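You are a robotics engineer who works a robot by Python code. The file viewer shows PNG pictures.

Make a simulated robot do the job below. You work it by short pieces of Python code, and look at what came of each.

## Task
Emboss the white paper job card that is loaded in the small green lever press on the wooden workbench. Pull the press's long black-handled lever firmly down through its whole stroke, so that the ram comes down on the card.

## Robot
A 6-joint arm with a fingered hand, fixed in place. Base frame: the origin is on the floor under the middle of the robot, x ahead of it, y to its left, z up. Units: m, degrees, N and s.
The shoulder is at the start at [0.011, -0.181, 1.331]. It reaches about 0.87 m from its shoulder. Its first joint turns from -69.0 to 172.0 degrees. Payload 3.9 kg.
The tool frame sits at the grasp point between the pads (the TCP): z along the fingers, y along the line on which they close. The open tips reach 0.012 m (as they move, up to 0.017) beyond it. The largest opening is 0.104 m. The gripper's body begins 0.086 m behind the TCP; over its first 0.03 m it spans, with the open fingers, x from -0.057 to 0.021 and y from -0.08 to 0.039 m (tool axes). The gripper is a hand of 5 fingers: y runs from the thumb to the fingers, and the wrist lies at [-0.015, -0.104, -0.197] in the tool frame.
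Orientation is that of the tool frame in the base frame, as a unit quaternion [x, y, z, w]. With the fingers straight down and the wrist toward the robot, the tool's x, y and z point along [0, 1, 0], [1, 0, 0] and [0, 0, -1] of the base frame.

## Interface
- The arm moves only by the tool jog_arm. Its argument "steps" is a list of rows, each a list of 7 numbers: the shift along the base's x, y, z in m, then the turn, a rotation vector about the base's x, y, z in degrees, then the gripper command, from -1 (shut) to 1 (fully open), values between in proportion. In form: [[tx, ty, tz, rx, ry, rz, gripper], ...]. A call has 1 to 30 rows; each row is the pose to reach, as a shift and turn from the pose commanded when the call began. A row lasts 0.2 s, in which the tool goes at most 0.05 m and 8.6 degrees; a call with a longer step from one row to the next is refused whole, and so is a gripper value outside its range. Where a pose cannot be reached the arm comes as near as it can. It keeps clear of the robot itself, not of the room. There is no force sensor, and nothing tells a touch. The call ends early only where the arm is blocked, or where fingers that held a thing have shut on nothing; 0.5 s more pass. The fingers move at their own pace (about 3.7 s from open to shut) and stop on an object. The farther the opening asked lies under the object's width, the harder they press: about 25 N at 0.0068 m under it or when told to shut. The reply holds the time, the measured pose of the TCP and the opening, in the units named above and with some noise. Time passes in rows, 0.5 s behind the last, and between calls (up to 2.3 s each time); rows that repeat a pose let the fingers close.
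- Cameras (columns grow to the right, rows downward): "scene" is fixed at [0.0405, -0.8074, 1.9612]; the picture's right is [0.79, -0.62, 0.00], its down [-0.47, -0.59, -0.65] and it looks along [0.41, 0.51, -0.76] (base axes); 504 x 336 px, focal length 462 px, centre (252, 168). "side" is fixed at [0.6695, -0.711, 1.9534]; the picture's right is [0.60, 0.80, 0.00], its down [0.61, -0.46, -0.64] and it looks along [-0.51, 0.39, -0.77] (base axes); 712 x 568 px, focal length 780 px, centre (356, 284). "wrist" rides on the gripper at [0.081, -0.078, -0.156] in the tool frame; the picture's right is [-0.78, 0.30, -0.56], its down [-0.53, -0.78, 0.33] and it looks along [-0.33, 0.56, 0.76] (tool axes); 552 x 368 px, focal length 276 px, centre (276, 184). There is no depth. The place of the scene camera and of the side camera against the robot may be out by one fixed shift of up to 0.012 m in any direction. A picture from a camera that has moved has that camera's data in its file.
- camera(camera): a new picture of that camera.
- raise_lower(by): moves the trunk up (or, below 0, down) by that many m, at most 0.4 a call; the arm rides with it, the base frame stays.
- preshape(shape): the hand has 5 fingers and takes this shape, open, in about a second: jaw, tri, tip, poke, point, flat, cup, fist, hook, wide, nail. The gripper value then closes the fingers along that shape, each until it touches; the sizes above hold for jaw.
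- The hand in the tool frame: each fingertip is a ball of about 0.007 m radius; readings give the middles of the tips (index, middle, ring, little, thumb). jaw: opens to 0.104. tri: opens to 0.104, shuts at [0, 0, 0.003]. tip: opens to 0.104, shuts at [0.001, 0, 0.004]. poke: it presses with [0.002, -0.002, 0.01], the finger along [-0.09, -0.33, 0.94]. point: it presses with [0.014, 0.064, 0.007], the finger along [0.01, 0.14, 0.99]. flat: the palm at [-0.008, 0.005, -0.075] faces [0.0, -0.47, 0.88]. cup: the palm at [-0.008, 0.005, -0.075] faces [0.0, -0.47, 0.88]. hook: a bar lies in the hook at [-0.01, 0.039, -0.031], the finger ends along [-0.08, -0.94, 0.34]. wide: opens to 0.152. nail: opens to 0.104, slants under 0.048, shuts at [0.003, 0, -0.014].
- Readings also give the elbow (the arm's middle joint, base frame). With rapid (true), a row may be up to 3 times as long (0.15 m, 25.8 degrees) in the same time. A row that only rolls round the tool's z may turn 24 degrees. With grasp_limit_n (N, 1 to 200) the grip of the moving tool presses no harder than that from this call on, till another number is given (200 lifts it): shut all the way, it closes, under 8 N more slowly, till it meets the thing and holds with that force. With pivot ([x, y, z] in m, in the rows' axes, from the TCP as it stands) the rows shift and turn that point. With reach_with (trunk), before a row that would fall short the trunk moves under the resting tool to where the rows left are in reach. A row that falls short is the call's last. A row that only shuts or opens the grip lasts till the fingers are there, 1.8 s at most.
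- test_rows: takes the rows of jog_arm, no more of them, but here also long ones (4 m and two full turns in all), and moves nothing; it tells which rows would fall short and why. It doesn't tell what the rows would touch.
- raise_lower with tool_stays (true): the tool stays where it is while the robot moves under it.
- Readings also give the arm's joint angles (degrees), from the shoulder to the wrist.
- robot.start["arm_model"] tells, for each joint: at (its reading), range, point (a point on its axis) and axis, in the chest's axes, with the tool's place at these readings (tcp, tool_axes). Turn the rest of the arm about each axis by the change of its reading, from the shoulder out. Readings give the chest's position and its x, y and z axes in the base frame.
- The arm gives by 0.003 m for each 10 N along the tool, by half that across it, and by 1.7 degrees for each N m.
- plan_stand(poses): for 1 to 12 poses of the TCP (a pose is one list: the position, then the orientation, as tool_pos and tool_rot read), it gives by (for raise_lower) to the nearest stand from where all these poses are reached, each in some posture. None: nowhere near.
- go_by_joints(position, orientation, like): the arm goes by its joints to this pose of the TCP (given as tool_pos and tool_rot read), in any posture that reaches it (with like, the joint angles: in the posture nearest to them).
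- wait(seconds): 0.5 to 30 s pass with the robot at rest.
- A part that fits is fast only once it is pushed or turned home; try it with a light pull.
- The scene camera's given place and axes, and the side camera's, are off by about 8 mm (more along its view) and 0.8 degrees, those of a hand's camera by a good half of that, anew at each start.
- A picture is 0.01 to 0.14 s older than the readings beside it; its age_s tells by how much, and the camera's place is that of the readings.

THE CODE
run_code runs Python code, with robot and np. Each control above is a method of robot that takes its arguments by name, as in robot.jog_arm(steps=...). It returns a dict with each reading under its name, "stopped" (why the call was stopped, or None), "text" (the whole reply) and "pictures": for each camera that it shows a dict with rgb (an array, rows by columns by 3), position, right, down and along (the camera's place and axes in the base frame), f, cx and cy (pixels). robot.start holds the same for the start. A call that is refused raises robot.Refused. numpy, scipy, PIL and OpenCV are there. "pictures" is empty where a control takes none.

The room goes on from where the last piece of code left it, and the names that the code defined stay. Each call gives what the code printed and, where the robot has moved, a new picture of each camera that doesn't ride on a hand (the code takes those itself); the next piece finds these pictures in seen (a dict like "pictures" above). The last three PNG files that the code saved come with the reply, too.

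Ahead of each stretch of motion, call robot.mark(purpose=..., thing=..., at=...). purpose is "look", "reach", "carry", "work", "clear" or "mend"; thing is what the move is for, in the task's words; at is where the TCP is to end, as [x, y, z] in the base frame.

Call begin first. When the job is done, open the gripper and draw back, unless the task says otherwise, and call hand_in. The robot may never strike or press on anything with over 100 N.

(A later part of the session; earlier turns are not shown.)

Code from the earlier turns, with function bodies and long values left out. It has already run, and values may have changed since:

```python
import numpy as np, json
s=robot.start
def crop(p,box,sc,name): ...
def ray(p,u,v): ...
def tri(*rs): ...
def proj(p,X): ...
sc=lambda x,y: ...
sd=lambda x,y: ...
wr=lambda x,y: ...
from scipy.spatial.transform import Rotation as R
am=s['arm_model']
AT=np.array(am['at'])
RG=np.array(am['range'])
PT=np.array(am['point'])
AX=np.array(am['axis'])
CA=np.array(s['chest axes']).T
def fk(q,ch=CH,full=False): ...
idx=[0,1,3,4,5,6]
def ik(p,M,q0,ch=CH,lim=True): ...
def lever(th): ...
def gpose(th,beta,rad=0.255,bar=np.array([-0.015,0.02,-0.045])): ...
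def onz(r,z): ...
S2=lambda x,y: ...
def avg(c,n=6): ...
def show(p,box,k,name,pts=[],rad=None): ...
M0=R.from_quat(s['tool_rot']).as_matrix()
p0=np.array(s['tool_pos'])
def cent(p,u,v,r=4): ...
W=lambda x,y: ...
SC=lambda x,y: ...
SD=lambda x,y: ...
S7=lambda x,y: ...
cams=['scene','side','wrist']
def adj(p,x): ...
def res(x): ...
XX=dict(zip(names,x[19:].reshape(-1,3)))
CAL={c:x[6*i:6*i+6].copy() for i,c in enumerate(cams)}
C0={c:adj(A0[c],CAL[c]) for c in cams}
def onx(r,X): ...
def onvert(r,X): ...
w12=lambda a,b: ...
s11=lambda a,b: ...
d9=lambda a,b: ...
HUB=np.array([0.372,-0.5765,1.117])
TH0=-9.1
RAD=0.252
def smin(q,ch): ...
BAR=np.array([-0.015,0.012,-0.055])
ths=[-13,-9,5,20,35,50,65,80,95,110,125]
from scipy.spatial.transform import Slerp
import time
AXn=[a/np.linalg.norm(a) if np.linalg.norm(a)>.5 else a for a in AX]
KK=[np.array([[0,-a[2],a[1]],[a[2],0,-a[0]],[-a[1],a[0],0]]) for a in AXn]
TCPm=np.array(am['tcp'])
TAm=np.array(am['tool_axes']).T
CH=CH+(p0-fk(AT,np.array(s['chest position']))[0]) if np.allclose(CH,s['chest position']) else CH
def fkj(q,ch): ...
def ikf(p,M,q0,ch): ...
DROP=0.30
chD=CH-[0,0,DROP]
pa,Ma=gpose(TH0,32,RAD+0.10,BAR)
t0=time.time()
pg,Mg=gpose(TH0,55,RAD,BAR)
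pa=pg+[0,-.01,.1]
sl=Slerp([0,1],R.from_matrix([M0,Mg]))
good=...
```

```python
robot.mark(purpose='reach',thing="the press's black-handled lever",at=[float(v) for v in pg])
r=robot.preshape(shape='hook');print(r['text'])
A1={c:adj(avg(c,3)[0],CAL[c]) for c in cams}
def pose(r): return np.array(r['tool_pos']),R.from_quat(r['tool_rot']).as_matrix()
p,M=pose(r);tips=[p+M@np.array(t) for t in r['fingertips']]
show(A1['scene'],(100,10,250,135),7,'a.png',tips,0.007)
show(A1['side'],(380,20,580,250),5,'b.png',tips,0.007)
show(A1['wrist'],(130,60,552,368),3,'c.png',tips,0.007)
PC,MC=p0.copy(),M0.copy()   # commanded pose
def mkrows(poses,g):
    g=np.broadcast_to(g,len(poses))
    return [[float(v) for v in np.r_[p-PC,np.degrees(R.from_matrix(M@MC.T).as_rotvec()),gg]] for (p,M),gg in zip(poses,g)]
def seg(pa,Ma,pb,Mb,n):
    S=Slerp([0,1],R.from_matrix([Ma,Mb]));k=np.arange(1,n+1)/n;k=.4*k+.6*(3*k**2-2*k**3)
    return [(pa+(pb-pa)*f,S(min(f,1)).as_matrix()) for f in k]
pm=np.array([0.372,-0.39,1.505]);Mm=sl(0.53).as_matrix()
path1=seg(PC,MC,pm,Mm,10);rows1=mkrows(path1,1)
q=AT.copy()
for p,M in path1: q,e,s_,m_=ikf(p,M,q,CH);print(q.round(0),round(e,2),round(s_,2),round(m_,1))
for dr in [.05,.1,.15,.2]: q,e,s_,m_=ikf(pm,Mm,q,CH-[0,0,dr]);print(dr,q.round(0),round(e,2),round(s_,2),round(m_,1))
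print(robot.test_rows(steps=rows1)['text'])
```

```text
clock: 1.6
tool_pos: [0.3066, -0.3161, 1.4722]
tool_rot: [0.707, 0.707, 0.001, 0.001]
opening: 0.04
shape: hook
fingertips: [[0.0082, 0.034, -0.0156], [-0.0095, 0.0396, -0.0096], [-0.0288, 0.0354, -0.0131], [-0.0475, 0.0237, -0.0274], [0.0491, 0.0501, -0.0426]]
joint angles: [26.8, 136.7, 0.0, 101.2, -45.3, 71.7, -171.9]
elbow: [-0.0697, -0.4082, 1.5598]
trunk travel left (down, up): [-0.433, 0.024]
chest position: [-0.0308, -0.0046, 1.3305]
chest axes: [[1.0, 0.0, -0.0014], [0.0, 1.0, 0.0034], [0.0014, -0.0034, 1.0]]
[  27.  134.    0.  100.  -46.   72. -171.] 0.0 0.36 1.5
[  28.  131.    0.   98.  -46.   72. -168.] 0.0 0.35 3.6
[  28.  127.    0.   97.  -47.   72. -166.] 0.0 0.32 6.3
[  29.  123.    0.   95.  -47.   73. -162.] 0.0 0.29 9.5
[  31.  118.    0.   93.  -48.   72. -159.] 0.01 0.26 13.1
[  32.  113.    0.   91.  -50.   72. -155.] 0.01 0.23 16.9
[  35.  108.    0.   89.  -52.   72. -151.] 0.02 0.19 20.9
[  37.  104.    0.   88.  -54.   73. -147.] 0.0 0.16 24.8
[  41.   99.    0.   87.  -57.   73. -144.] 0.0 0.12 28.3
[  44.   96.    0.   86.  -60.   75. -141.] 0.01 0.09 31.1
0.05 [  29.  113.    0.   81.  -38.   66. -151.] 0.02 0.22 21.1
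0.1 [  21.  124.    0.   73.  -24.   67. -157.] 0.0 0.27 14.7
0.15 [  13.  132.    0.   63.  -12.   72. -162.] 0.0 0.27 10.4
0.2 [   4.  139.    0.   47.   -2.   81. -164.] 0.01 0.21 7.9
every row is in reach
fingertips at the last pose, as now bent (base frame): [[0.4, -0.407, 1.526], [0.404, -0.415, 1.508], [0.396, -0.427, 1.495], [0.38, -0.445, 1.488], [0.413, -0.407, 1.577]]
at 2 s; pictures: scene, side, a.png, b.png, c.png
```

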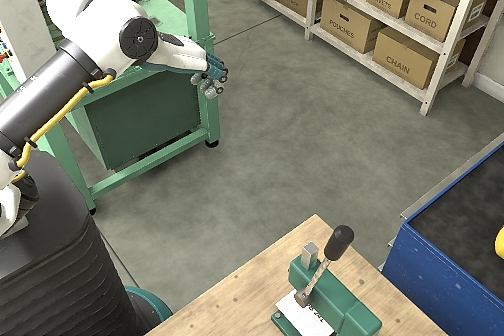

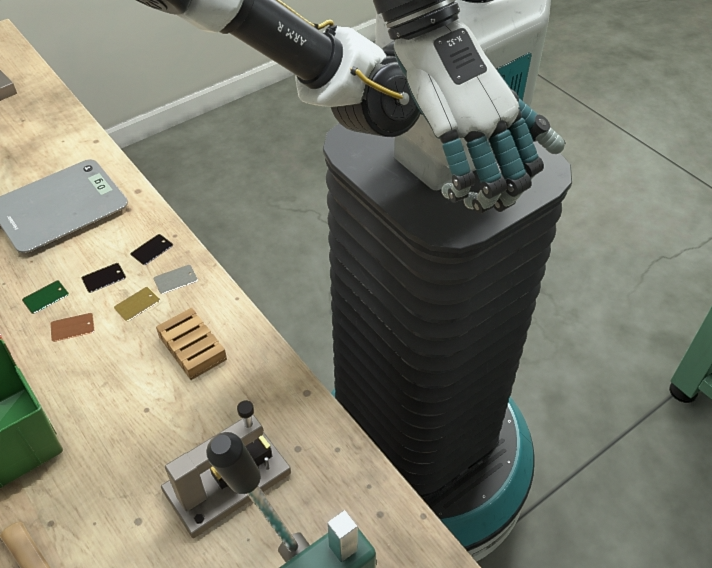

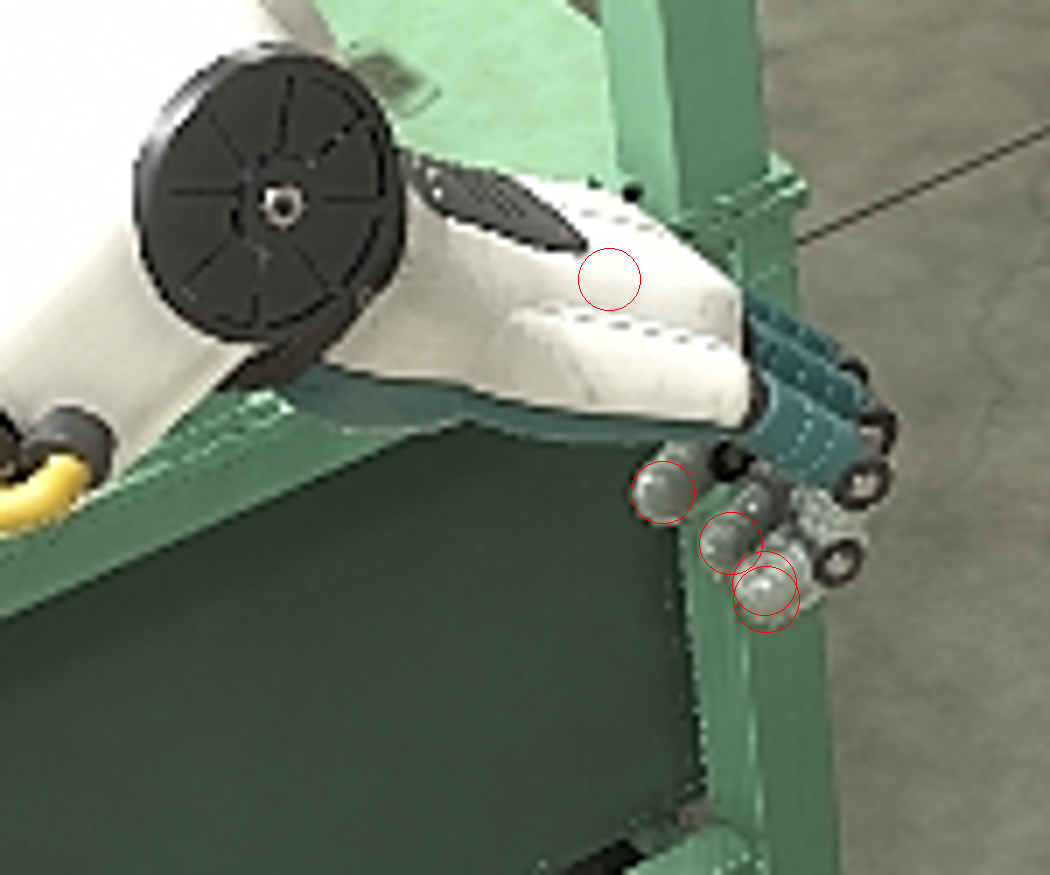

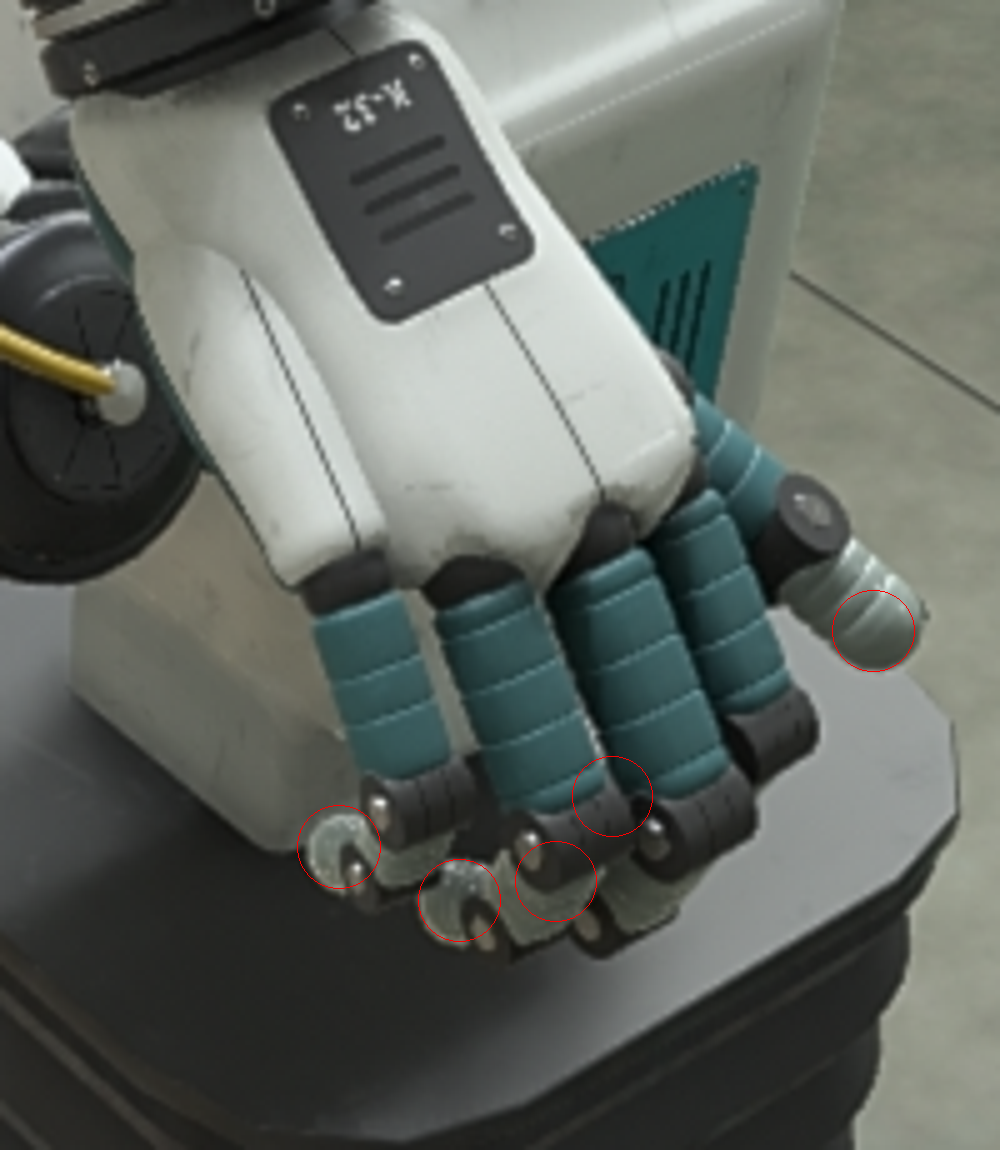

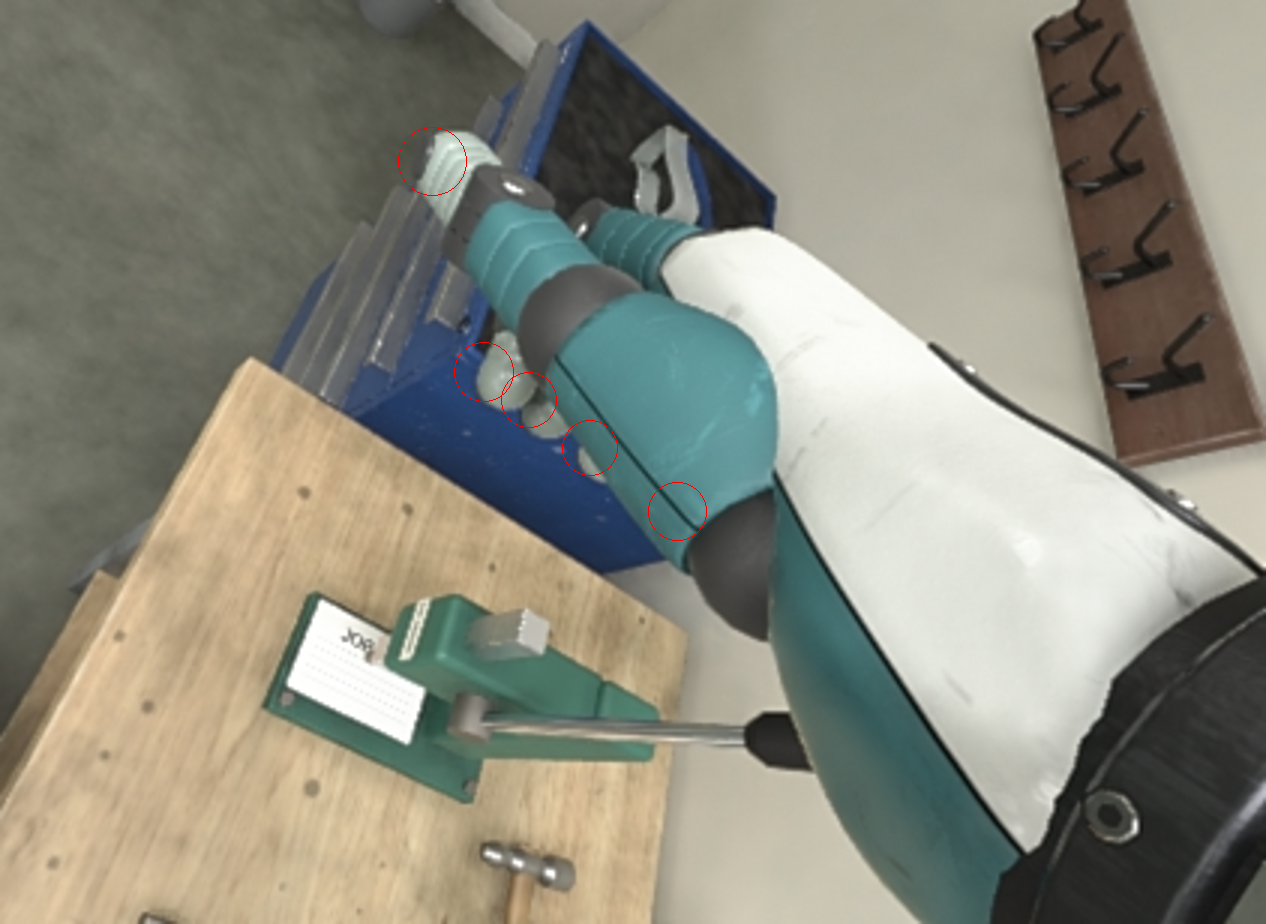

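```python
p,M=pose(r)
a7=lambda x,y:ray(A1['scene'],100+x/7,10+y/7);b5=lambda x,y:ray(A1['side'],380+x/5,20+y/5);c3=lambda x,y:ray(A1['wrist'],130+x/3,60+y/3)
T=lambda t:(M.T@(t[0]-p),t[1])
print('little PIP',T(tri(a7(862,485),b5(378,812))),'DIP',T(tri(a7(838,562),b5(353,878))),'MCP',T(tri(a7(745,400),b5(345,585))))
print('ring PIP',T(tri(a7(876,433),b5(530,850))))
print('thumb IP',T(tri(b5(790,550),c3(492-18,225-10))),'MCP',T(tri(b5(645,395),c3(585-18,320-10))))
o,d=c3(760-18,565-10)
for L in (0.10,0.11,0.12): print('thumb base',M.T@(o+d*L-p),25/276*L*(d@A1['wrist']['along']))
print('ram top check',proj(A1['wrist'],XX['r3']),(130+517/3,60+645/3),'lb',proj(A1['wrist'],XX['lb']),(130+487/3,60+721/3))
```

```text
little PIP (array([-0.0584,  0.0423, -0.0553]), [0.0002, 0.0002]) DIP (array([-0.0564,  0.0368, -0.036 ]), [0.0006, 0.0006]) MCP (array([-0.0499,  0.0208, -0.0824]), [0.0003, 0.0003])
ring PIP (array([-0.0402,  0.0591, -0.0493]), [0.0002, 0.0002])
thumb IP (array([ 0.041 ,  0.0343, -0.0536]), [0.0009, 0.0009]) MCP (array([ 0.029 ,  0.0072, -0.0752]), [0.0008, 0.0008])
thumb base [ 0.0139 -0.0332 -0.1007] 0.008325257252316424
thumb base [ 0.0072 -0.0286 -0.0949] 0.009157782977548067
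thumb base [ 0.0004 -0.0241 -0.089 ] 0.009990308702779708
ram top check [301.4543 273.028 ] (302.33333333333337, 275.0) lb [292.4609 299.9985] (292.33333333333337, 300.33333333333337)
at 2 s; pictures: none, as the robot has not moved
```

```python
RAD=0.266
pg,Mg=gpose(TH0,52,RAD,BAR);u0,t0=lever(TH0)
ppre=pg-0.02*t0+[0.008,0,0]
print(ikf(ppre,Mg,[7,116,0,46,5,62,-147],chD),ikf(pg,Mg,[7,116,0,46,5,62,-147],chD))
def jog(poses,g,**k):
    global PC,MC
    r=robot.jog_arm(steps=mkrows(poses,g),**k)
    PC,MC=poses[-1][0].copy(),poses[-1][1].copy()
    p,M=pose(r);print(r['text']);print('stopped',r['stopped'],'err',p-PC,np.degrees(R.from_matrix(M@MC.T).as_rotvec()))
    return r
robot.mark(purpose='reach',thing="the press's black-handled lever",at=[float(v) for v in pg])
pm=np.array([0.372,-0.388,1.51])
r=jog(seg(PC,MC,pm,Mm,10),1)
if r['stopped'] is None:
    r=robot.raise_lower(by=-0.19,tool_stays=True);print(r['text'])
```

```text
(array([  -2.6355,  119.6686,    0.    ,   36.243 ,   12.9184,   64.8647,
       -148.2368]), np.float64(0.0129243195655935), np.float64(0.1175627247932908), np.float64(23.76319970964147)) (array([   6.9399,  117.9071,    0.    ,   45.418 ,    3.5953,   59.7699,
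       -144.3324]), np.float64(0.006992304264882825), np.float64(0.15622025114392357), np.float64(27.667634035419866))
clock: 4.9
tool_pos: [0.372, -0.3894, 1.5115]
tool_rot: [0.722, 0.534, 0.38, -0.222]
opening: 0.04
shape: hook
fingertips: [[0.0081, 0.0334, -0.0159], [-0.0094, 0.0371, -0.0104], [-0.0281, 0.0311, -0.0162], [-0.0475, 0.0211, -0.0294], [0.0492, 0.0493, -0.0419]]
joint angles: [39.1, 100.2, 0.0, 86.3, -54.8, 71.2, -143.1]
elbow: [-0.0048, -0.5057, 1.3962]
joints allow a turn about the tool's z of: [100.0, -10.0]
trunk travel left (down, up): [-0.433, 0.024]
chest position: [-0.031, -0.0052, 1.3309]
chest axes: [[1.0, 0.0, -0.0017], [0.0, 1.0, 0.0042], [0.0017, -0.0042, 1.0]]
stopped None err [ 0.     -0.0014  0.0015] [-0.0441  0.266   0.287 ]
clock: 8.3
tool_pos: [0.3739, -0.3877, 1.5141]
tool_rot: [0.722, 0.534, 0.38, -0.222]
opening: 0.04
shape: hook
fingertips: [[0.0081, 0.0334, -0.0159], [-0.0094, 0.0371, -0.0104], [-0.0281, 0.0311, -0.0162], [-0.0475, 0.0211, -0.0294], [0.0492, 0.0493, -0.0419]]
joint angles: [16.3, 138.0, 0.0, 49.7, -5.6, 82.9, -162.2]
elbow: [0.0282, -0.4045, 1.3835]
trunk travel left (down, up): [-0.243, 0.214]
chest position: [0.0029, -0.0039, 1.1379]
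chest axes: [[0.9928, 0.0005, -0.1198], [0.0, 1.0, 0.0039], [0.1198, -0.0039, 0.9928]]
at 8 s; pictures: scene, side
```

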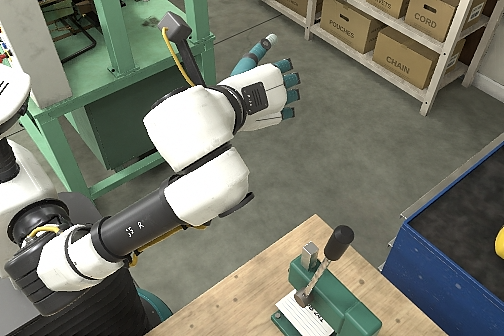

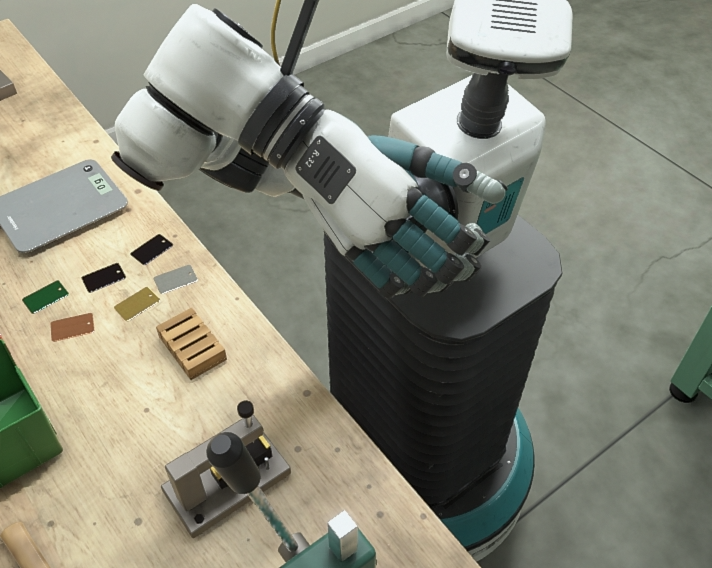

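```python
def setchest(r):
    global CA,CHn
    CA=np.array(r['chest axes']).T;c=np.array(r['chest position']);q=np.array(r['joint angles'])
    off=np.array(r['tool_pos'])-fkj(q,c)[0];CHn=c+off;print('model offset',off)
setchest(r);PC,MC=pose(r);rmid=r
def pl(p,M): return [float(v) for v in np.r_[p,R.from_matrix(M).as_quat()]]
for b in [70,80,90,100,110]:
    for th in [80,100,115]:
        try: print(b,th,robot.plan_stand(poses=[pl(*gpose(th,b,RAD,BAR))])['text'])
        except Exception as e: print(b,th,e)
```

```text
model offset [-0.0016 -0.0051  0.0003]
70 80 by: -0.1
70 100 by: -0.2
70 115 by: 0.1
80 80 by: -0.1
80 100 by: -0.2
80 115 by: 0.1
90 80 by: -0.1
90 100 by: -0.1
90 115 by: 0.0
100 80 by: 0.0
100 100 by: 0.0
100 115 by: 0.0
110 80 by: 0.0
110 100 by: 0.0
110 115 by: 0.0
at 8 s; pictures: scene, side
```

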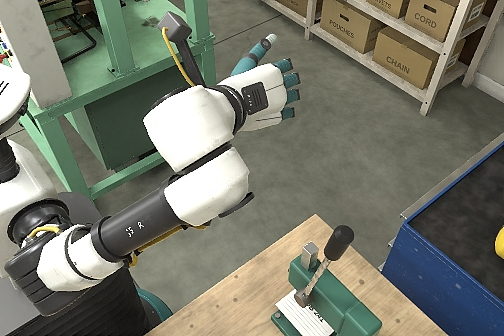

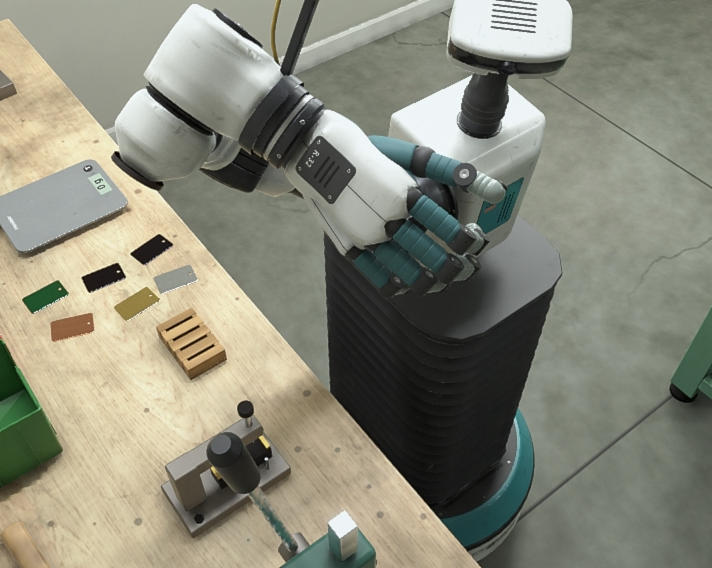

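```python
def by(p,M):
    try:
        t=robot.plan_stand(poses=[pl(p,M)]);return t.get('by')
    except Exception as e: return None
Mq=R.from_rotvec([np.radians(60),0,0]).as_matrix()@R.from_rotvec([0,np.radians(-30),0]).as_matrix()@M0
WR=np.array([-0.015,-0.104,-0.197])
for zq in [0.80,0.62]:
    out=[]
    for lvl in [0,-0.1,-0.2]:
        lo,hi=0.2,0.95
        for _ in range(9):
            m=(lo+hi)/2;b=by(np.array([m,-0.25,zq])-Mq@WR,Mq)
            if b is not None and b>=lvl-1e-6: lo=m
            else: hi=m
        out.append(lo)
    sh=CHn+CA@PT[1];L=np.linalg.norm([out[0]-sh[0],zq-sh[2]])
    print(zq,out,'sh',sh,L,[out[i]-np.sqrt(L**2-(zq-sh[2]+0.103*i)**2) for i in range(3)])
```

```text
0.8 [0.44755859374999996, 0.44755859374999996, 0.7244140625] sh [ 0.0422 -0.1858  1.1343] 0.5254260079368012 [np.float64(0.04215826938886508), np.float64(-0.024242131476927276), np.float64(0.2148805251766991)]
0.62 [0.2, 0.40654296874999996, 0.66728515625] sh [ 0.0422 -0.1858  1.1343] 0.5379285092605901 [np.float64(0.04215826938886513), np.float64(0.05978583002772481), np.float64(0.22643482497259204)]
at 8 s; pictures: scene, side
```

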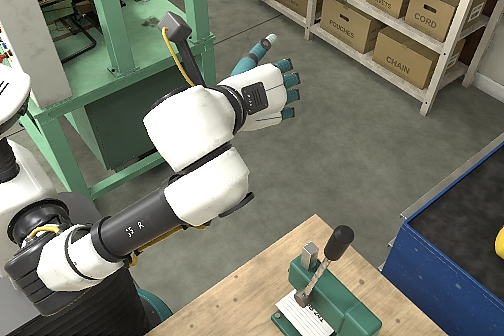

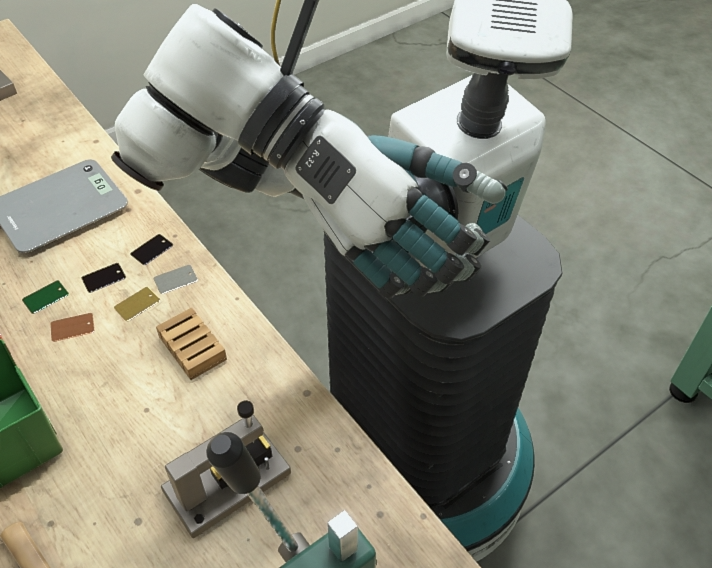

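```python
def feas(p,M,ch):
    q,e,s_,m_=ikf(p,M,[25,115,0,115,-80,60,-148],ch);return e<.3
for lvl in [0,-0.1,-0.2]:
  for th in [65,80,95]:
    lo,hi=25,115
    for _ in range(8):
        m=(lo+hi)/2;b=by(*gpose(th,m,RAD,BAR))
        if b is not None and lvl-1e-6<=b<=1e-6: hi=m
        else: lo=m
    o=[]
    for dx in [-0.03,0,0.03]:
        l,h=25,115
        for _ in range(8):
            m=(l+h)/2
            if feas(*gpose(th,m,RAD,BAR),CHn+[dx,0,lvl*1.02]): h=m
            else: l=m
        o.append(round(h,1))
    print(lvl,th,'robot min beta',round(hi,1),'model dx -3,0,+3cm',o)
```

```text
0 65 robot min beta 89.3 model dx -3,0,+3cm [82.0, 89.7, 97.1]
0 80 robot min beta 91.4 model dx -3,0,+3cm [83.4, 91.8, 99.5]
0 95 robot min beta 92.1 model dx -3,0,+3cm [83.4, 92.1, 100.2]
-0.1 65 robot min beta 59.1 model dx -3,0,+3cm [46.4, 56.3, 63.0]
-0.1 80 robot min beta 69.6 model dx -3,0,+3cm [58.4, 66.1, 72.5]
-0.1 95 robot min beta 79.5 model dx -3,0,+3cm [67.5, 74.9, 80.9]
-0.2 65 robot min beta 25.4 model dx -3,0,+3cm [25.4, 25.4, 25.4]
-0.2 80 robot min beta 32.7 model dx -3,0,+3cm [25.4, 27.8, 38.0]
-0.2 95 robot min beta 53.5 model dx -3,0,+3cm [44.3, 51.4, 56.3]
at 8 s; pictures: scene, side
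```

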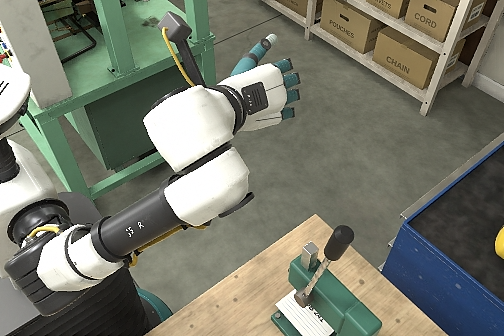

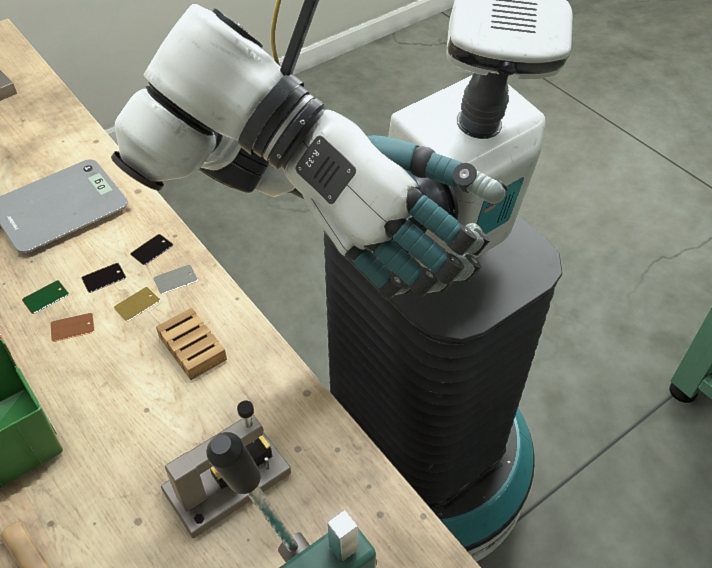

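```python
S2=lambda x,y:ray(C0['side'],x/2,y/2)
pb=[onz(S2(*a),0.913) for a in [(580,935),(385,1065),(322,972)]];print(pb)
xm=(pb[1][0]+pb[2][0])/2;KNOB=onx(S2(490,815),xm);COL=onx(S2(360,937),xm);print('knob',KNOB,'col',COL)
CAm=CA.copy();CHm=CHn.copy()
def gp(th,beta,gam=0,rad=None,bar=None):
    rad=RAD if rad is None else rad;bar=BAR if bar is None else bar
    u,t=lever(th);M=gpose(th,beta)[1]@R.from_rotvec(np.radians(gam)*np.array([0,-.47,.88])).as_matrix()
    return HUB+rad*u-M@bar,M
def segd(a,b,X): k=np.clip((X-a)@(b-a)/((b-a)@(b-a)),0,1);return np.linalg.norm(a+k*(b-a)-X)
ths=[-13.5,-9,20,50,65,80,95,110,120]
for d in [0.11,0.14,0.16]:
  CA=R.from_rotvec([0,np.radians(36*d),0]).as_matrix()@CAm;ch=CHm+[0.17*d,0,-1.02*d]
  for gam in [0,8]:
   for b0,b1 in [(45,80),(50,88),(55,95)]:
    bf=lambda th:b0+(b1-b0)*max(0,th+9)/119
    qq=np.array([15,118,0,45,5,62,-145.]);o=[]
    for th in ths:
        q,e,s_,m_=ikf(*gp(th,bf(th),gam),qq,ch)
        if e<.5: qq=q
        ps=fkj(q,ch)[3];o.append((s_ if e<.5 else -1,m_,ps[2][2],segd(ps[3],ps[3]+.22*fkj(q,ch)[2][3:,3],KNOB)))
    o=np.array(o);print(d,gam,b0,b1,o[:,0].round(2),'margin',o[:,1].min().round(0),'elb z',o[:,2].min().round(2),'knob',o[:,3].min().round(2))
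CA=CAm.copy()
```

```text
[array([ 0.1922, -0.4805,  0.913 ]), array([ 0.1924, -0.6415,  0.913 ]), array([ 0.1049, -0.6438,  0.913 ])]
knob [ 0.1487 -0.5113  1.0536] col [ 0.1487 -0.6182  1.0063]
0.11 0 45 80 [ 0.16  0.18  0.22  0.21  0.18  0.12  0.   -1.   -1.  ] margin 4.0 elb z 1.05 knob 0.07
0.11 0 50 88 [0.15 0.17 0.22 0.24 0.22 0.19 0.14 0.09 0.06] margin 7.0 elb z 1.15 knob 0.14
0.11 0 55 95 [0.13 0.15 0.23 0.26 0.26 0.24 0.21 0.17 0.15] margin 11.0 elb z 1.17 knob 0.18
0.11 8 45 80 [0.14 0.17 0.25 0.26 0.24 0.19 0.13 0.06 0.03] margin 1.0 elb z 1.16 knob 0.16
0.11 8 50 88 [0.1  0.15 0.25 0.28 0.27 0.24 0.2  0.14 0.12] margin 5.0 elb z 1.18 knob 0.2
0.11 8 55 95 [0.04 0.11 0.24 0.3  0.3  0.29 0.25 0.21 0.18] margin 2.0 elb z 1.19 knob 0.19
0.14 0 45 80 [ 0.14  0.17  0.24  0.26  0.24  0.2   0.13 -1.   -1.  ] margin 5.0 elb z 1.02 knob 0.05
0.14 0 50 88 [0.11 0.15 0.24 0.28 0.28 0.26 0.21 0.14 0.09] margin 10.0 elb z 1.15 knob 0.14
0.14 0 55 95 [0.05 0.11 0.24 0.3  0.31 0.3  0.26 0.21 0.17] margin 11.0 elb z 1.16 knob 0.17
0.14 8 45 80 [0.05 0.12 0.26 0.3  0.29 0.25 0.19 0.1  0.05] margin 3.0 elb z 1.16 knob 0.14
0.14 8 50 88 [-1.    0.07  0.25  0.31  0.32  0.3   0.25  0.18  0.14] margin 7.0 elb z 1.17 knob 0.18
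0.14 8 55 95 [-1.   -1.    0.24  0.32  0.34  0.33  0.3   0.24  0.2 ] margin 3.0 elb z 1.17 knob 0.18
0.16 0 45 80 [ 0.1   0.14  0.25  0.28  0.28  0.25  0.18  0.08 -1.  ] margin 7.0 elb z 1.0 knob 0.05
0.16 0 50 88 [0.02 0.11 0.24 0.3  0.31 0.29 0.25 0.18 0.12] margin 11.0 elb z 1.14 knob 0.14
0.16 0 55 95 [-1.    0.03  0.23  0.31  0.33  0.33  0.3   0.24  0.2 ] margin 8.0 elb z 1.15 knob 0.16
0.16 8 45 80 [-1.    0.04  0.25  0.31  0.31  0.29  0.22  0.14  0.07] margin 4.0 elb z 1.15 knob 0.15
0.16 8 50 88 [-1.   -1.    0.24  0.33  0.34  0.33  0.28  0.21  0.16] margin 9.0 elb z 1.16 knob 0.17
0.16 8 55 95 [-1.   -1.    0.22  0.33  0.36  0.36  0.33  0.27  0.22] margin 3.0 elb z 1.16 knob 0.17
at 8 s; pictures: none, as the robot has not moved
```

```python
GAM=4;D2=0.135
bf=lambda th:50+(87-50)*max(0,th-TH0)/119
pg,Mg=gp(TH0,bf(TH0),GAM)
pe,Me=gp(TH0,45,GAM);ppre=pe-0.021*t0+[0.008,0,0];pabove=ppre+[0,0,D2]
n_=np.array([0,-.47,.88]);l_=np.array([0,.88,.47])
HM={'palm':[(np.array([xx,.005,-.075])+l_*k,0.) for xx in np.linspace(-.058,.02,6) for k in np.linspace(-.06,.03,8)],
    'tips':[(np.array(t),.008) for t in rmid['fingertips']],
    'little':[(np.array(t),.008) for t in [(-.05,.021,-.082),(-.05,.031,-.068),(-.05,.042,-.055),(-.05,.037,-.036)]],
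    'thumb':[(np.array(t),.012) for t in [(.007,-.029,-.095),(.018,-.011,-.085),(.029,.007,-.075),(.041,.034,-.054)]]}
def clear(p,M,th=TH0):
    u=lever(th)[0];a,b=HUB+.21*u,HUB+.286*u
    return {k:round(float(min(segd(a,b,p+M@c)-rr-.014 for c,rr in v)),3) for k,v in HM.items()}
path2=seg(PC,MC,pabove,Me,12);q=np.array(rmid['joint angles'])
for p,M in path2: q,e,s_,m_=ikf(p,M,q,CHn);print(p,q.round(0),round(e,2),round(s_,2),round(m_,1),clear(p,M))
for h in np.linspace(D2,0,7): print(round(h,3),clear(ppre+[0,0,h],Me))
for p,M in seg(ppre,Me,pg,Mg,4): print(clear(p,M))
print(robot.test_rows(steps=mkrows(path2,1))['text'])
```

```text
[ 0.3756 -0.3971  1.5149] [  16.  137.    0.   49.   -6.   82. -161.] 0.0 0.22 10.1 {'palm': 0.158, 'tips': 0.172, 'little': 0.157, 'thumb': 0.222}
[ 0.3781 -0.4107  1.5161] [  16.  135.    0.   48.   -6.   81. -159.] 0.0 0.21 11.5 {'palm': 0.146, 'tips': 0.16, 'little': 0.144, 'thumb': 0.211}
[ 0.3812 -0.4279  1.5177] [  16.  134.    0.   47.   -6.   80. -157.] 0.0 0.2 13.2 {'palm': 0.132, 'tips': 0.146, 'little': 0.13, 'thumb': 0.197}
[ 0.3847 -0.4476  1.5194] [  16.  132.    0.   46.   -6.   79. -155.] 0.0 0.19 15.1 {'palm': 0.116, 'tips': 0.13, 'little': 0.114, 'thumb': 0.182}
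[ 0.3886 -0.469   1.5213] [  16.  130.    0.   44.   -5.   77. -152.] 0.0 0.18 16.9 {'palm': 0.1, 'tips': 0.115, 'little': 0.098, 'thumb': 0.168}
[ 0.3926 -0.4914  1.5233] [  15.  128.    0.   42.   -5.   75. -150.] 0.0 0.17 18.7 {'palm': 0.085, 'tips': 0.1, 'little': 0.084, 'thumb': 0.154}
[ 0.3967 -0.5137  1.5253] [  14.  127.    0.   40.   -4.   74. -147.] 0.01 0.16 20.2 {'palm': 0.073, 'tips': 0.086, 'little': 0.072, 'thumb': 0.143}
[ 0.4005 -0.5351  1.5272] [  13.  126.    0.   38.   -3.   72. -145.] 0.01 0.15 21.4 {'palm': 0.064, 'tips': 0.076, 'little': 0.063, 'thumb': 0.134}
[ 0.4041 -0.5548  1.5289] [  12.  125.    0.   36.   -2.   70. -142.] 0.01 0.14 22.4 {'palm': 0.059, 'tips': 0.069, 'little': 0.059, 'thumb': 0.128}
[ 0.4072 -0.572   1.5305] [  10.  124.    0.   34.   -0.   69. -140.] 0.01 0.13 23.1 {'palm': 0.057, 'tips': 0.065, 'little': 0.057, 'thumb': 0.124}
[ 0.4097 -0.5857  1.5317] [   9.  123.    0.   33.    1.   68. -138.] 0.01 0.12 23.5 {'palm': 0.057, 'tips': 0.064, 'little': 0.058, 'thumb': 0.122}
[ 0.4114 -0.595   1.5325] [   8.  123.    0.   31.    2.   67. -137.] 0.01 0.11 23.8 {'palm': 0.058, 'tips': 0.064, 'little': 0.059, 'thumb': 0.121}
0.135 {'palm': 0.058, 'tips': 0.064, 'little': 0.059, 'thumb': 0.121}
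0.112 {'palm': 0.037, 'tips': 0.043, 'little': 0.04, 'thumb': 0.1}
0.09 {'palm': 0.019, 'tips': 0.025, 'little': 0.023, 'thumb': 0.08}
0.068 {'palm': 0.009, 'tips': 0.011, 'little': 0.013, 'thumb': 0.061}
0.045 {'palm': 0.011, 'tips': 0.008, 'little': 0.015, 'thumb': 0.042}
0.022 {'palm': 0.015, 'tips': 0.009, 'little': 0.019, 'thumb': 0.026}
0.0 {'palm': 0.018, 'tips': 0.01, 'little': 0.022, 'thumb': 0.015}
{'palm': 0.015, 'tips': 0.007, 'little': 0.018, 'thumb': 0.013}
{'palm': 0.01, 'tips': 0.004, 'little': 0.011, 'thumb': 0.009}
{'palm': 0.004, 'tips': 0.003, 'little': 0.004, 'thumb': 0.006}
{'palm': 0.0, 'tips': 0.004, 'little': -0.0, 'thumb': 0.005}
every row is in reach
fingertips at the last pose, as now bent (base frame): [[0.422, -0.632, 1.531], [0.428, -0.627, 1.513], [0.418, -0.624, 1.496], [0.4, -0.623, 1.478], [0.418, -0.668, 1.567]]
at 8 s; pictures: scene, side
```

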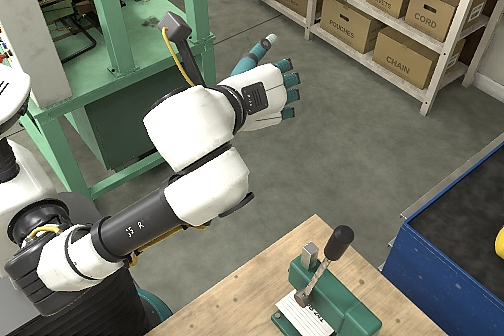

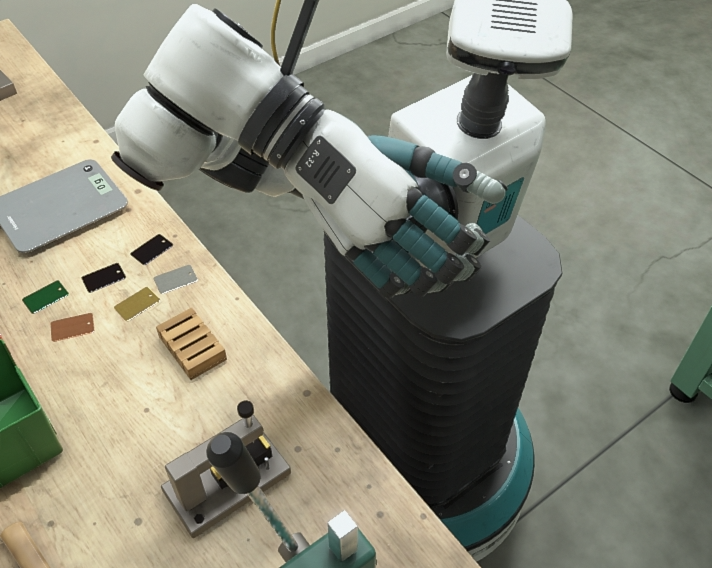

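```python
ppre=pe-0.021*t0+[0.011,0,0];pabove=ppre+[0,0,D2]
r=jog(seg(PC,MC,pabove,Me,9),1)
def look(n=3):
    return {c:(adj(avg(c,n)[0],CAL[c]) if c!='wrist' else avg(c,n)[0]) for c in cams}
A2=look();p,M=pose(r);tips=[p+M@np.array(t) for t in r['fingertips']]
lv=[HUB+u0*k for k in np.linspace(0,.296,12)]
show(A2['scene'],(200,80,440,336),4,'a.png',tips+lv[-1:],0.007)
show(A2['side'],(60,230,400,568),3.3,'b.png',tips+lv[-1:],0.007)
show(A2['wrist'],(0,0,552,368),2.4,'c.png',lv)
for h in np.linspace(0,D2,7): print(round(h,3),clear(p-[0,0,h],M))
```

```text
clock: 11.4
tool_pos: [0.4121, -0.5963, 1.5286]
tool_rot: [0.649, 0.203, 0.652, -0.337]
opening: 0.04
shape: hook
fingertips: [[0.0081, 0.0334, -0.0159], [-0.0094, 0.0371, -0.0104], [-0.0281, 0.0311, -0.0162], [-0.0475, 0.0211, -0.0294], [0.0492, 0.0493, -0.0419]]
joint angles: [8.6, 123.1, 0.0, 32.6, 1.0, 66.6, -137.1]
elbow: [0.0662, -0.4562, 1.3189]
joints allow a turn about the tool's z of: [0.0, -30.0]
trunk travel left (down, up): [-0.243, 0.214]
chest position: [0.0021, -0.0048, 1.1396]
chest axes: [[0.9928, 0.0006, -0.1194], [0.0, 1.0, 0.0046], [0.1194, -0.0046, 0.9928]]
stopped None err [-0.0023 -0.0013 -0.0039] [-0.1295  0.1414 -0.2039]
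0.0 {'palm': 0.055, 'tips': 0.061, 'little': 0.056, 'thumb': 0.118}
0.023 {'palm': 0.034, 'tips': 0.04, 'little': 0.037, 'thumb': 0.097}
0.045 {'palm': 0.017, 'tips': 0.022, 'little': 0.022, 'thumb': 0.077}
0.068 {'palm': 0.01, 'tips': 0.01, 'little': 0.014, 'thumb': 0.058}
0.09 {'palm': 0.013, 'tips': 0.009, 'little': 0.017, 'thumb': 0.04}
0.113 {'palm': 0.016, 'tips': 0.01, 'little': 0.02, 'thumb': 0.024}
0.135 {'palm': 0.02, 'tips': 0.011, 'little': 0.024, 'thumb': 0.015}
at 11 s; pictures: scene, side, a.png, b.png, c.png
```

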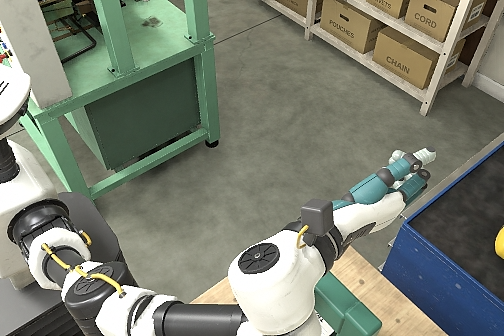

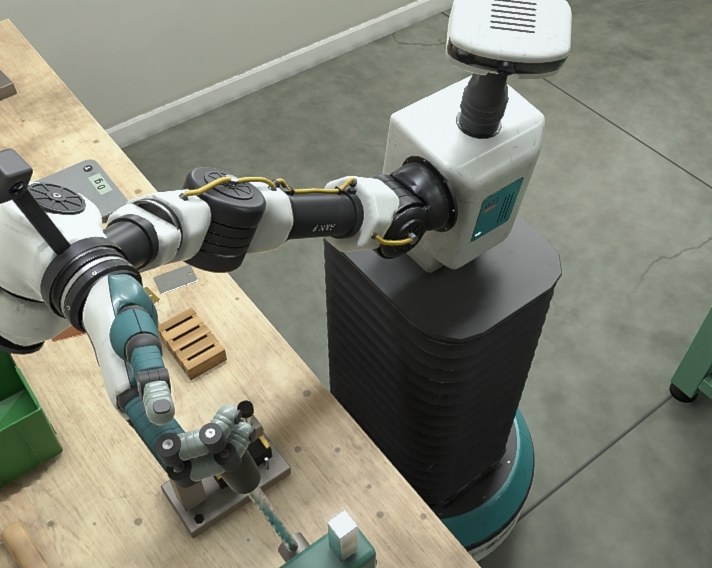

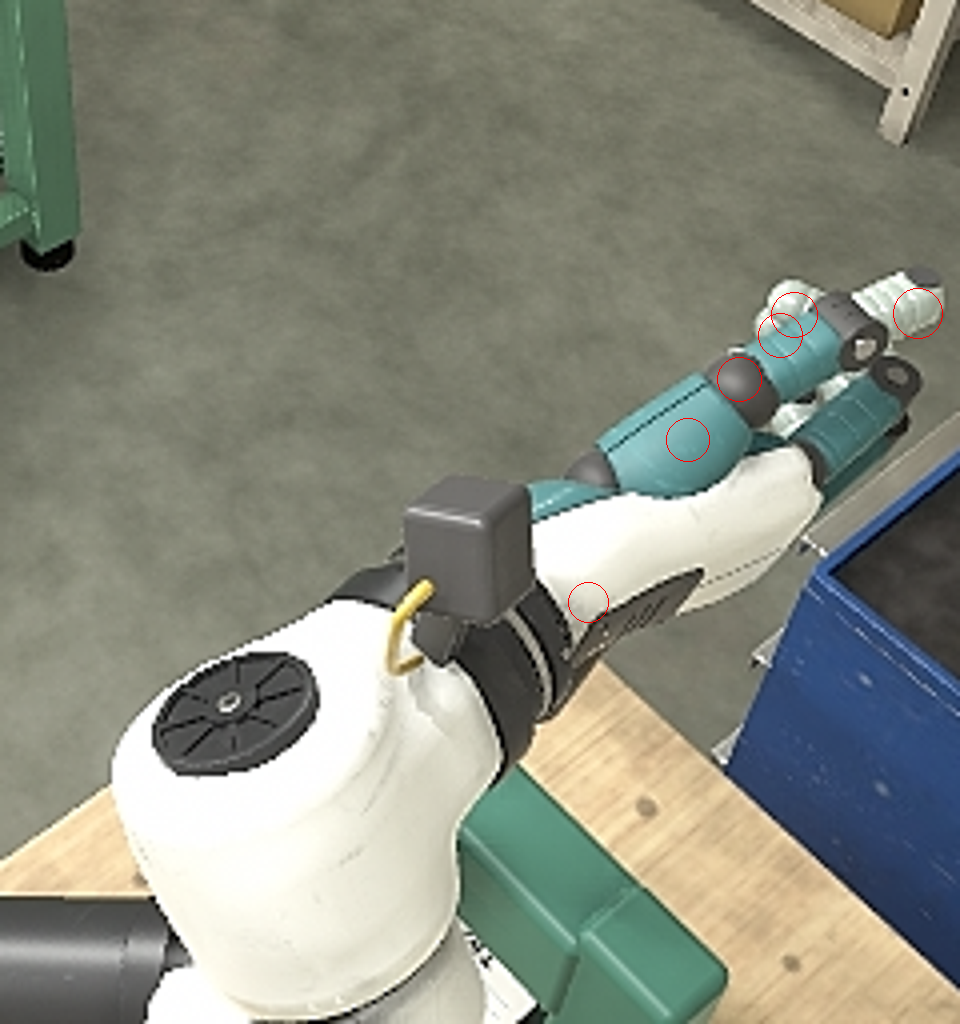

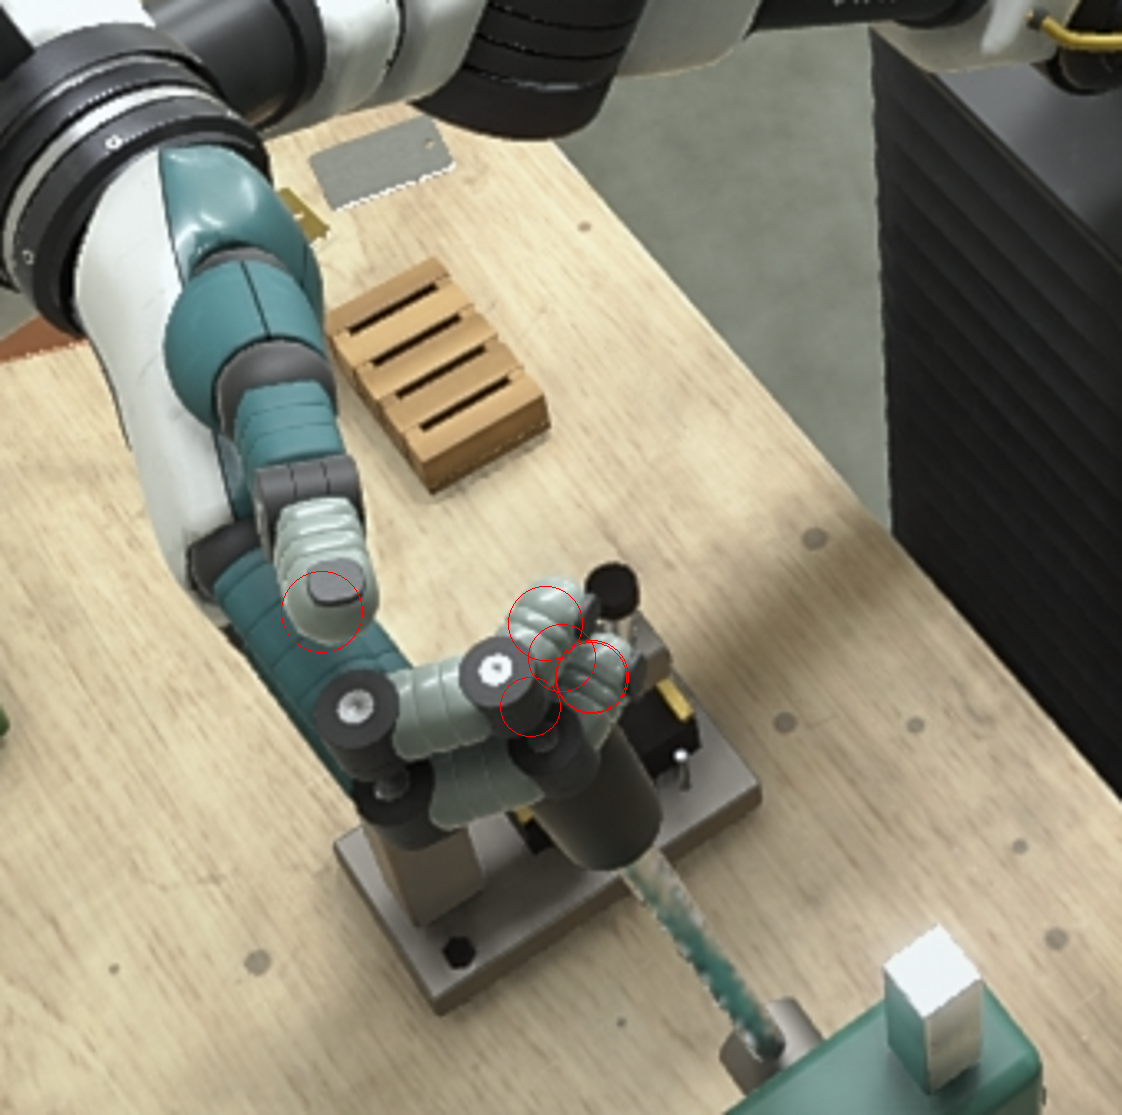

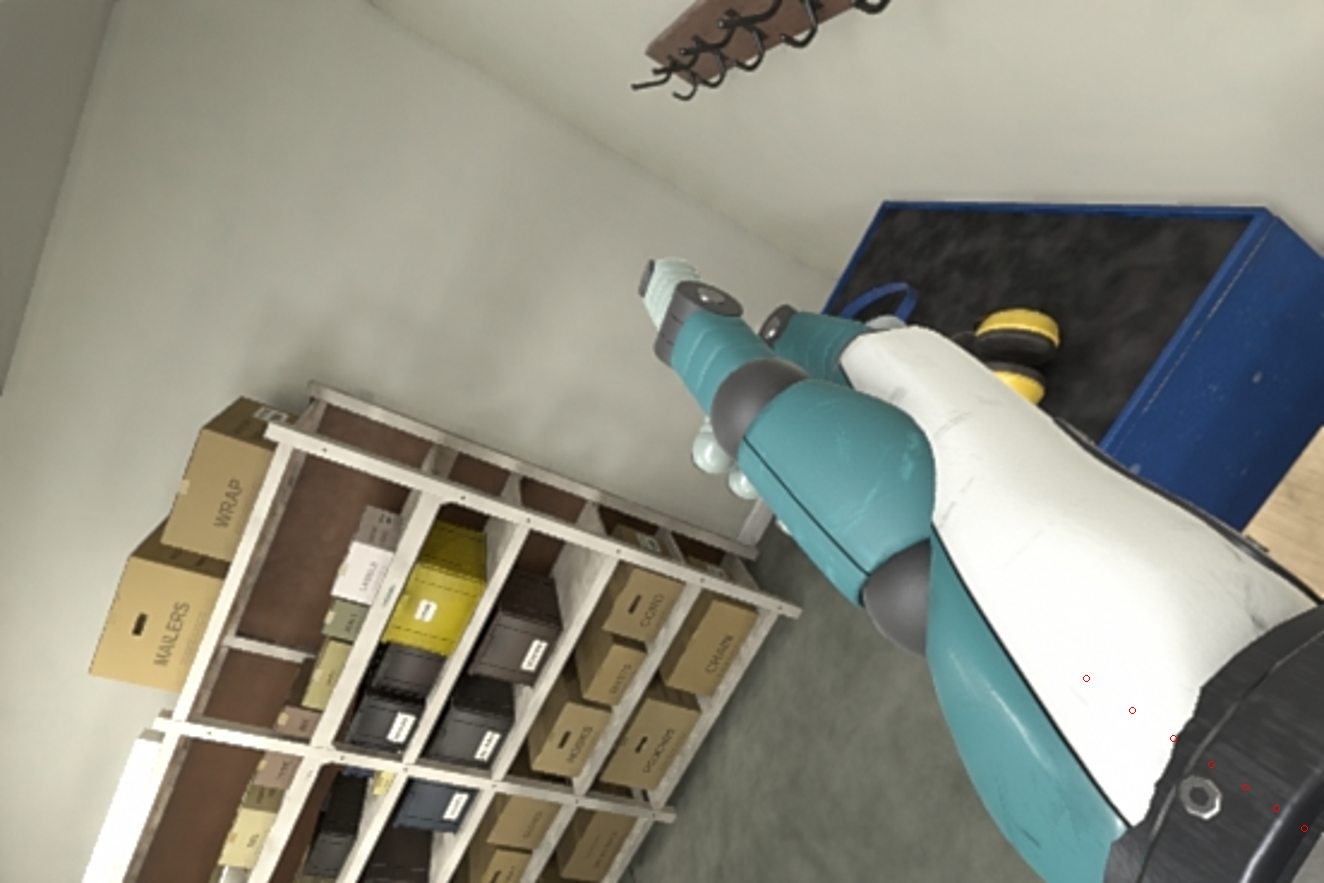

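```python
PC=PC-(np.array(rmid['tool_pos'])-pm);MC=MC@pose(rmid)[1].T@Mm
r=robot.raise_lower(by=-0.13);print(r['text'],r['stopped'])
PC=PC-[0,0,0.13]
p,M=pose(r);print('err',p-PC,np.degrees(R.from_matrix(M@MC.T).as_rotvec()),clear(p,M));setchest(r)
A2=look();tips=[p+M@np.array(t) for t in r['fingertips']]
show(A2['scene'],(240,150,440,336),5,'a.png',tips+lv[-1:],0.007)
show(A2['side'],(120,330,380,568),4.5,'b.png',tips+lv[-1:],0.007)
```

```text
clock: 13.6
tool_pos: [0.4118, -0.5949, 1.4016]
tool_rot: [0.647, 0.199, 0.654, -0.337]
opening: 0.04
shape: hook
fingertips: [[0.0081, 0.0334, -0.0159], [-0.0094, 0.0371, -0.0104], [-0.0281, 0.0311, -0.0162], [-0.0475, 0.0211, -0.0294], [0.0492, 0.0493, -0.0419]]
joint angles: [24.1, 124.1, 0.0, 28.7, -2.8, 72.9, -133.9]
elbow: [0.0982, -0.4547, 1.1757]
trunk travel left (down, up): [-0.113, 0.344]
chest position: [0.0526, -0.0046, 0.9981]
chest axes: [[0.9531, 0.0012, -0.3026], [0.0001, 1.0, 0.0042], [0.3026, -0.0041, 0.9531]] None
err [-0.0007  0.0004  0.0032] [ 0.2474  0.0054 -0.1406] {'palm': 0.017, 'tips': 0.009, 'little': 0.021, 'thumb': 0.016}
model offset [-0.0019 -0.0057 -0.0043]
at 14 s; pictures: scene, side, a.png, b.png
```

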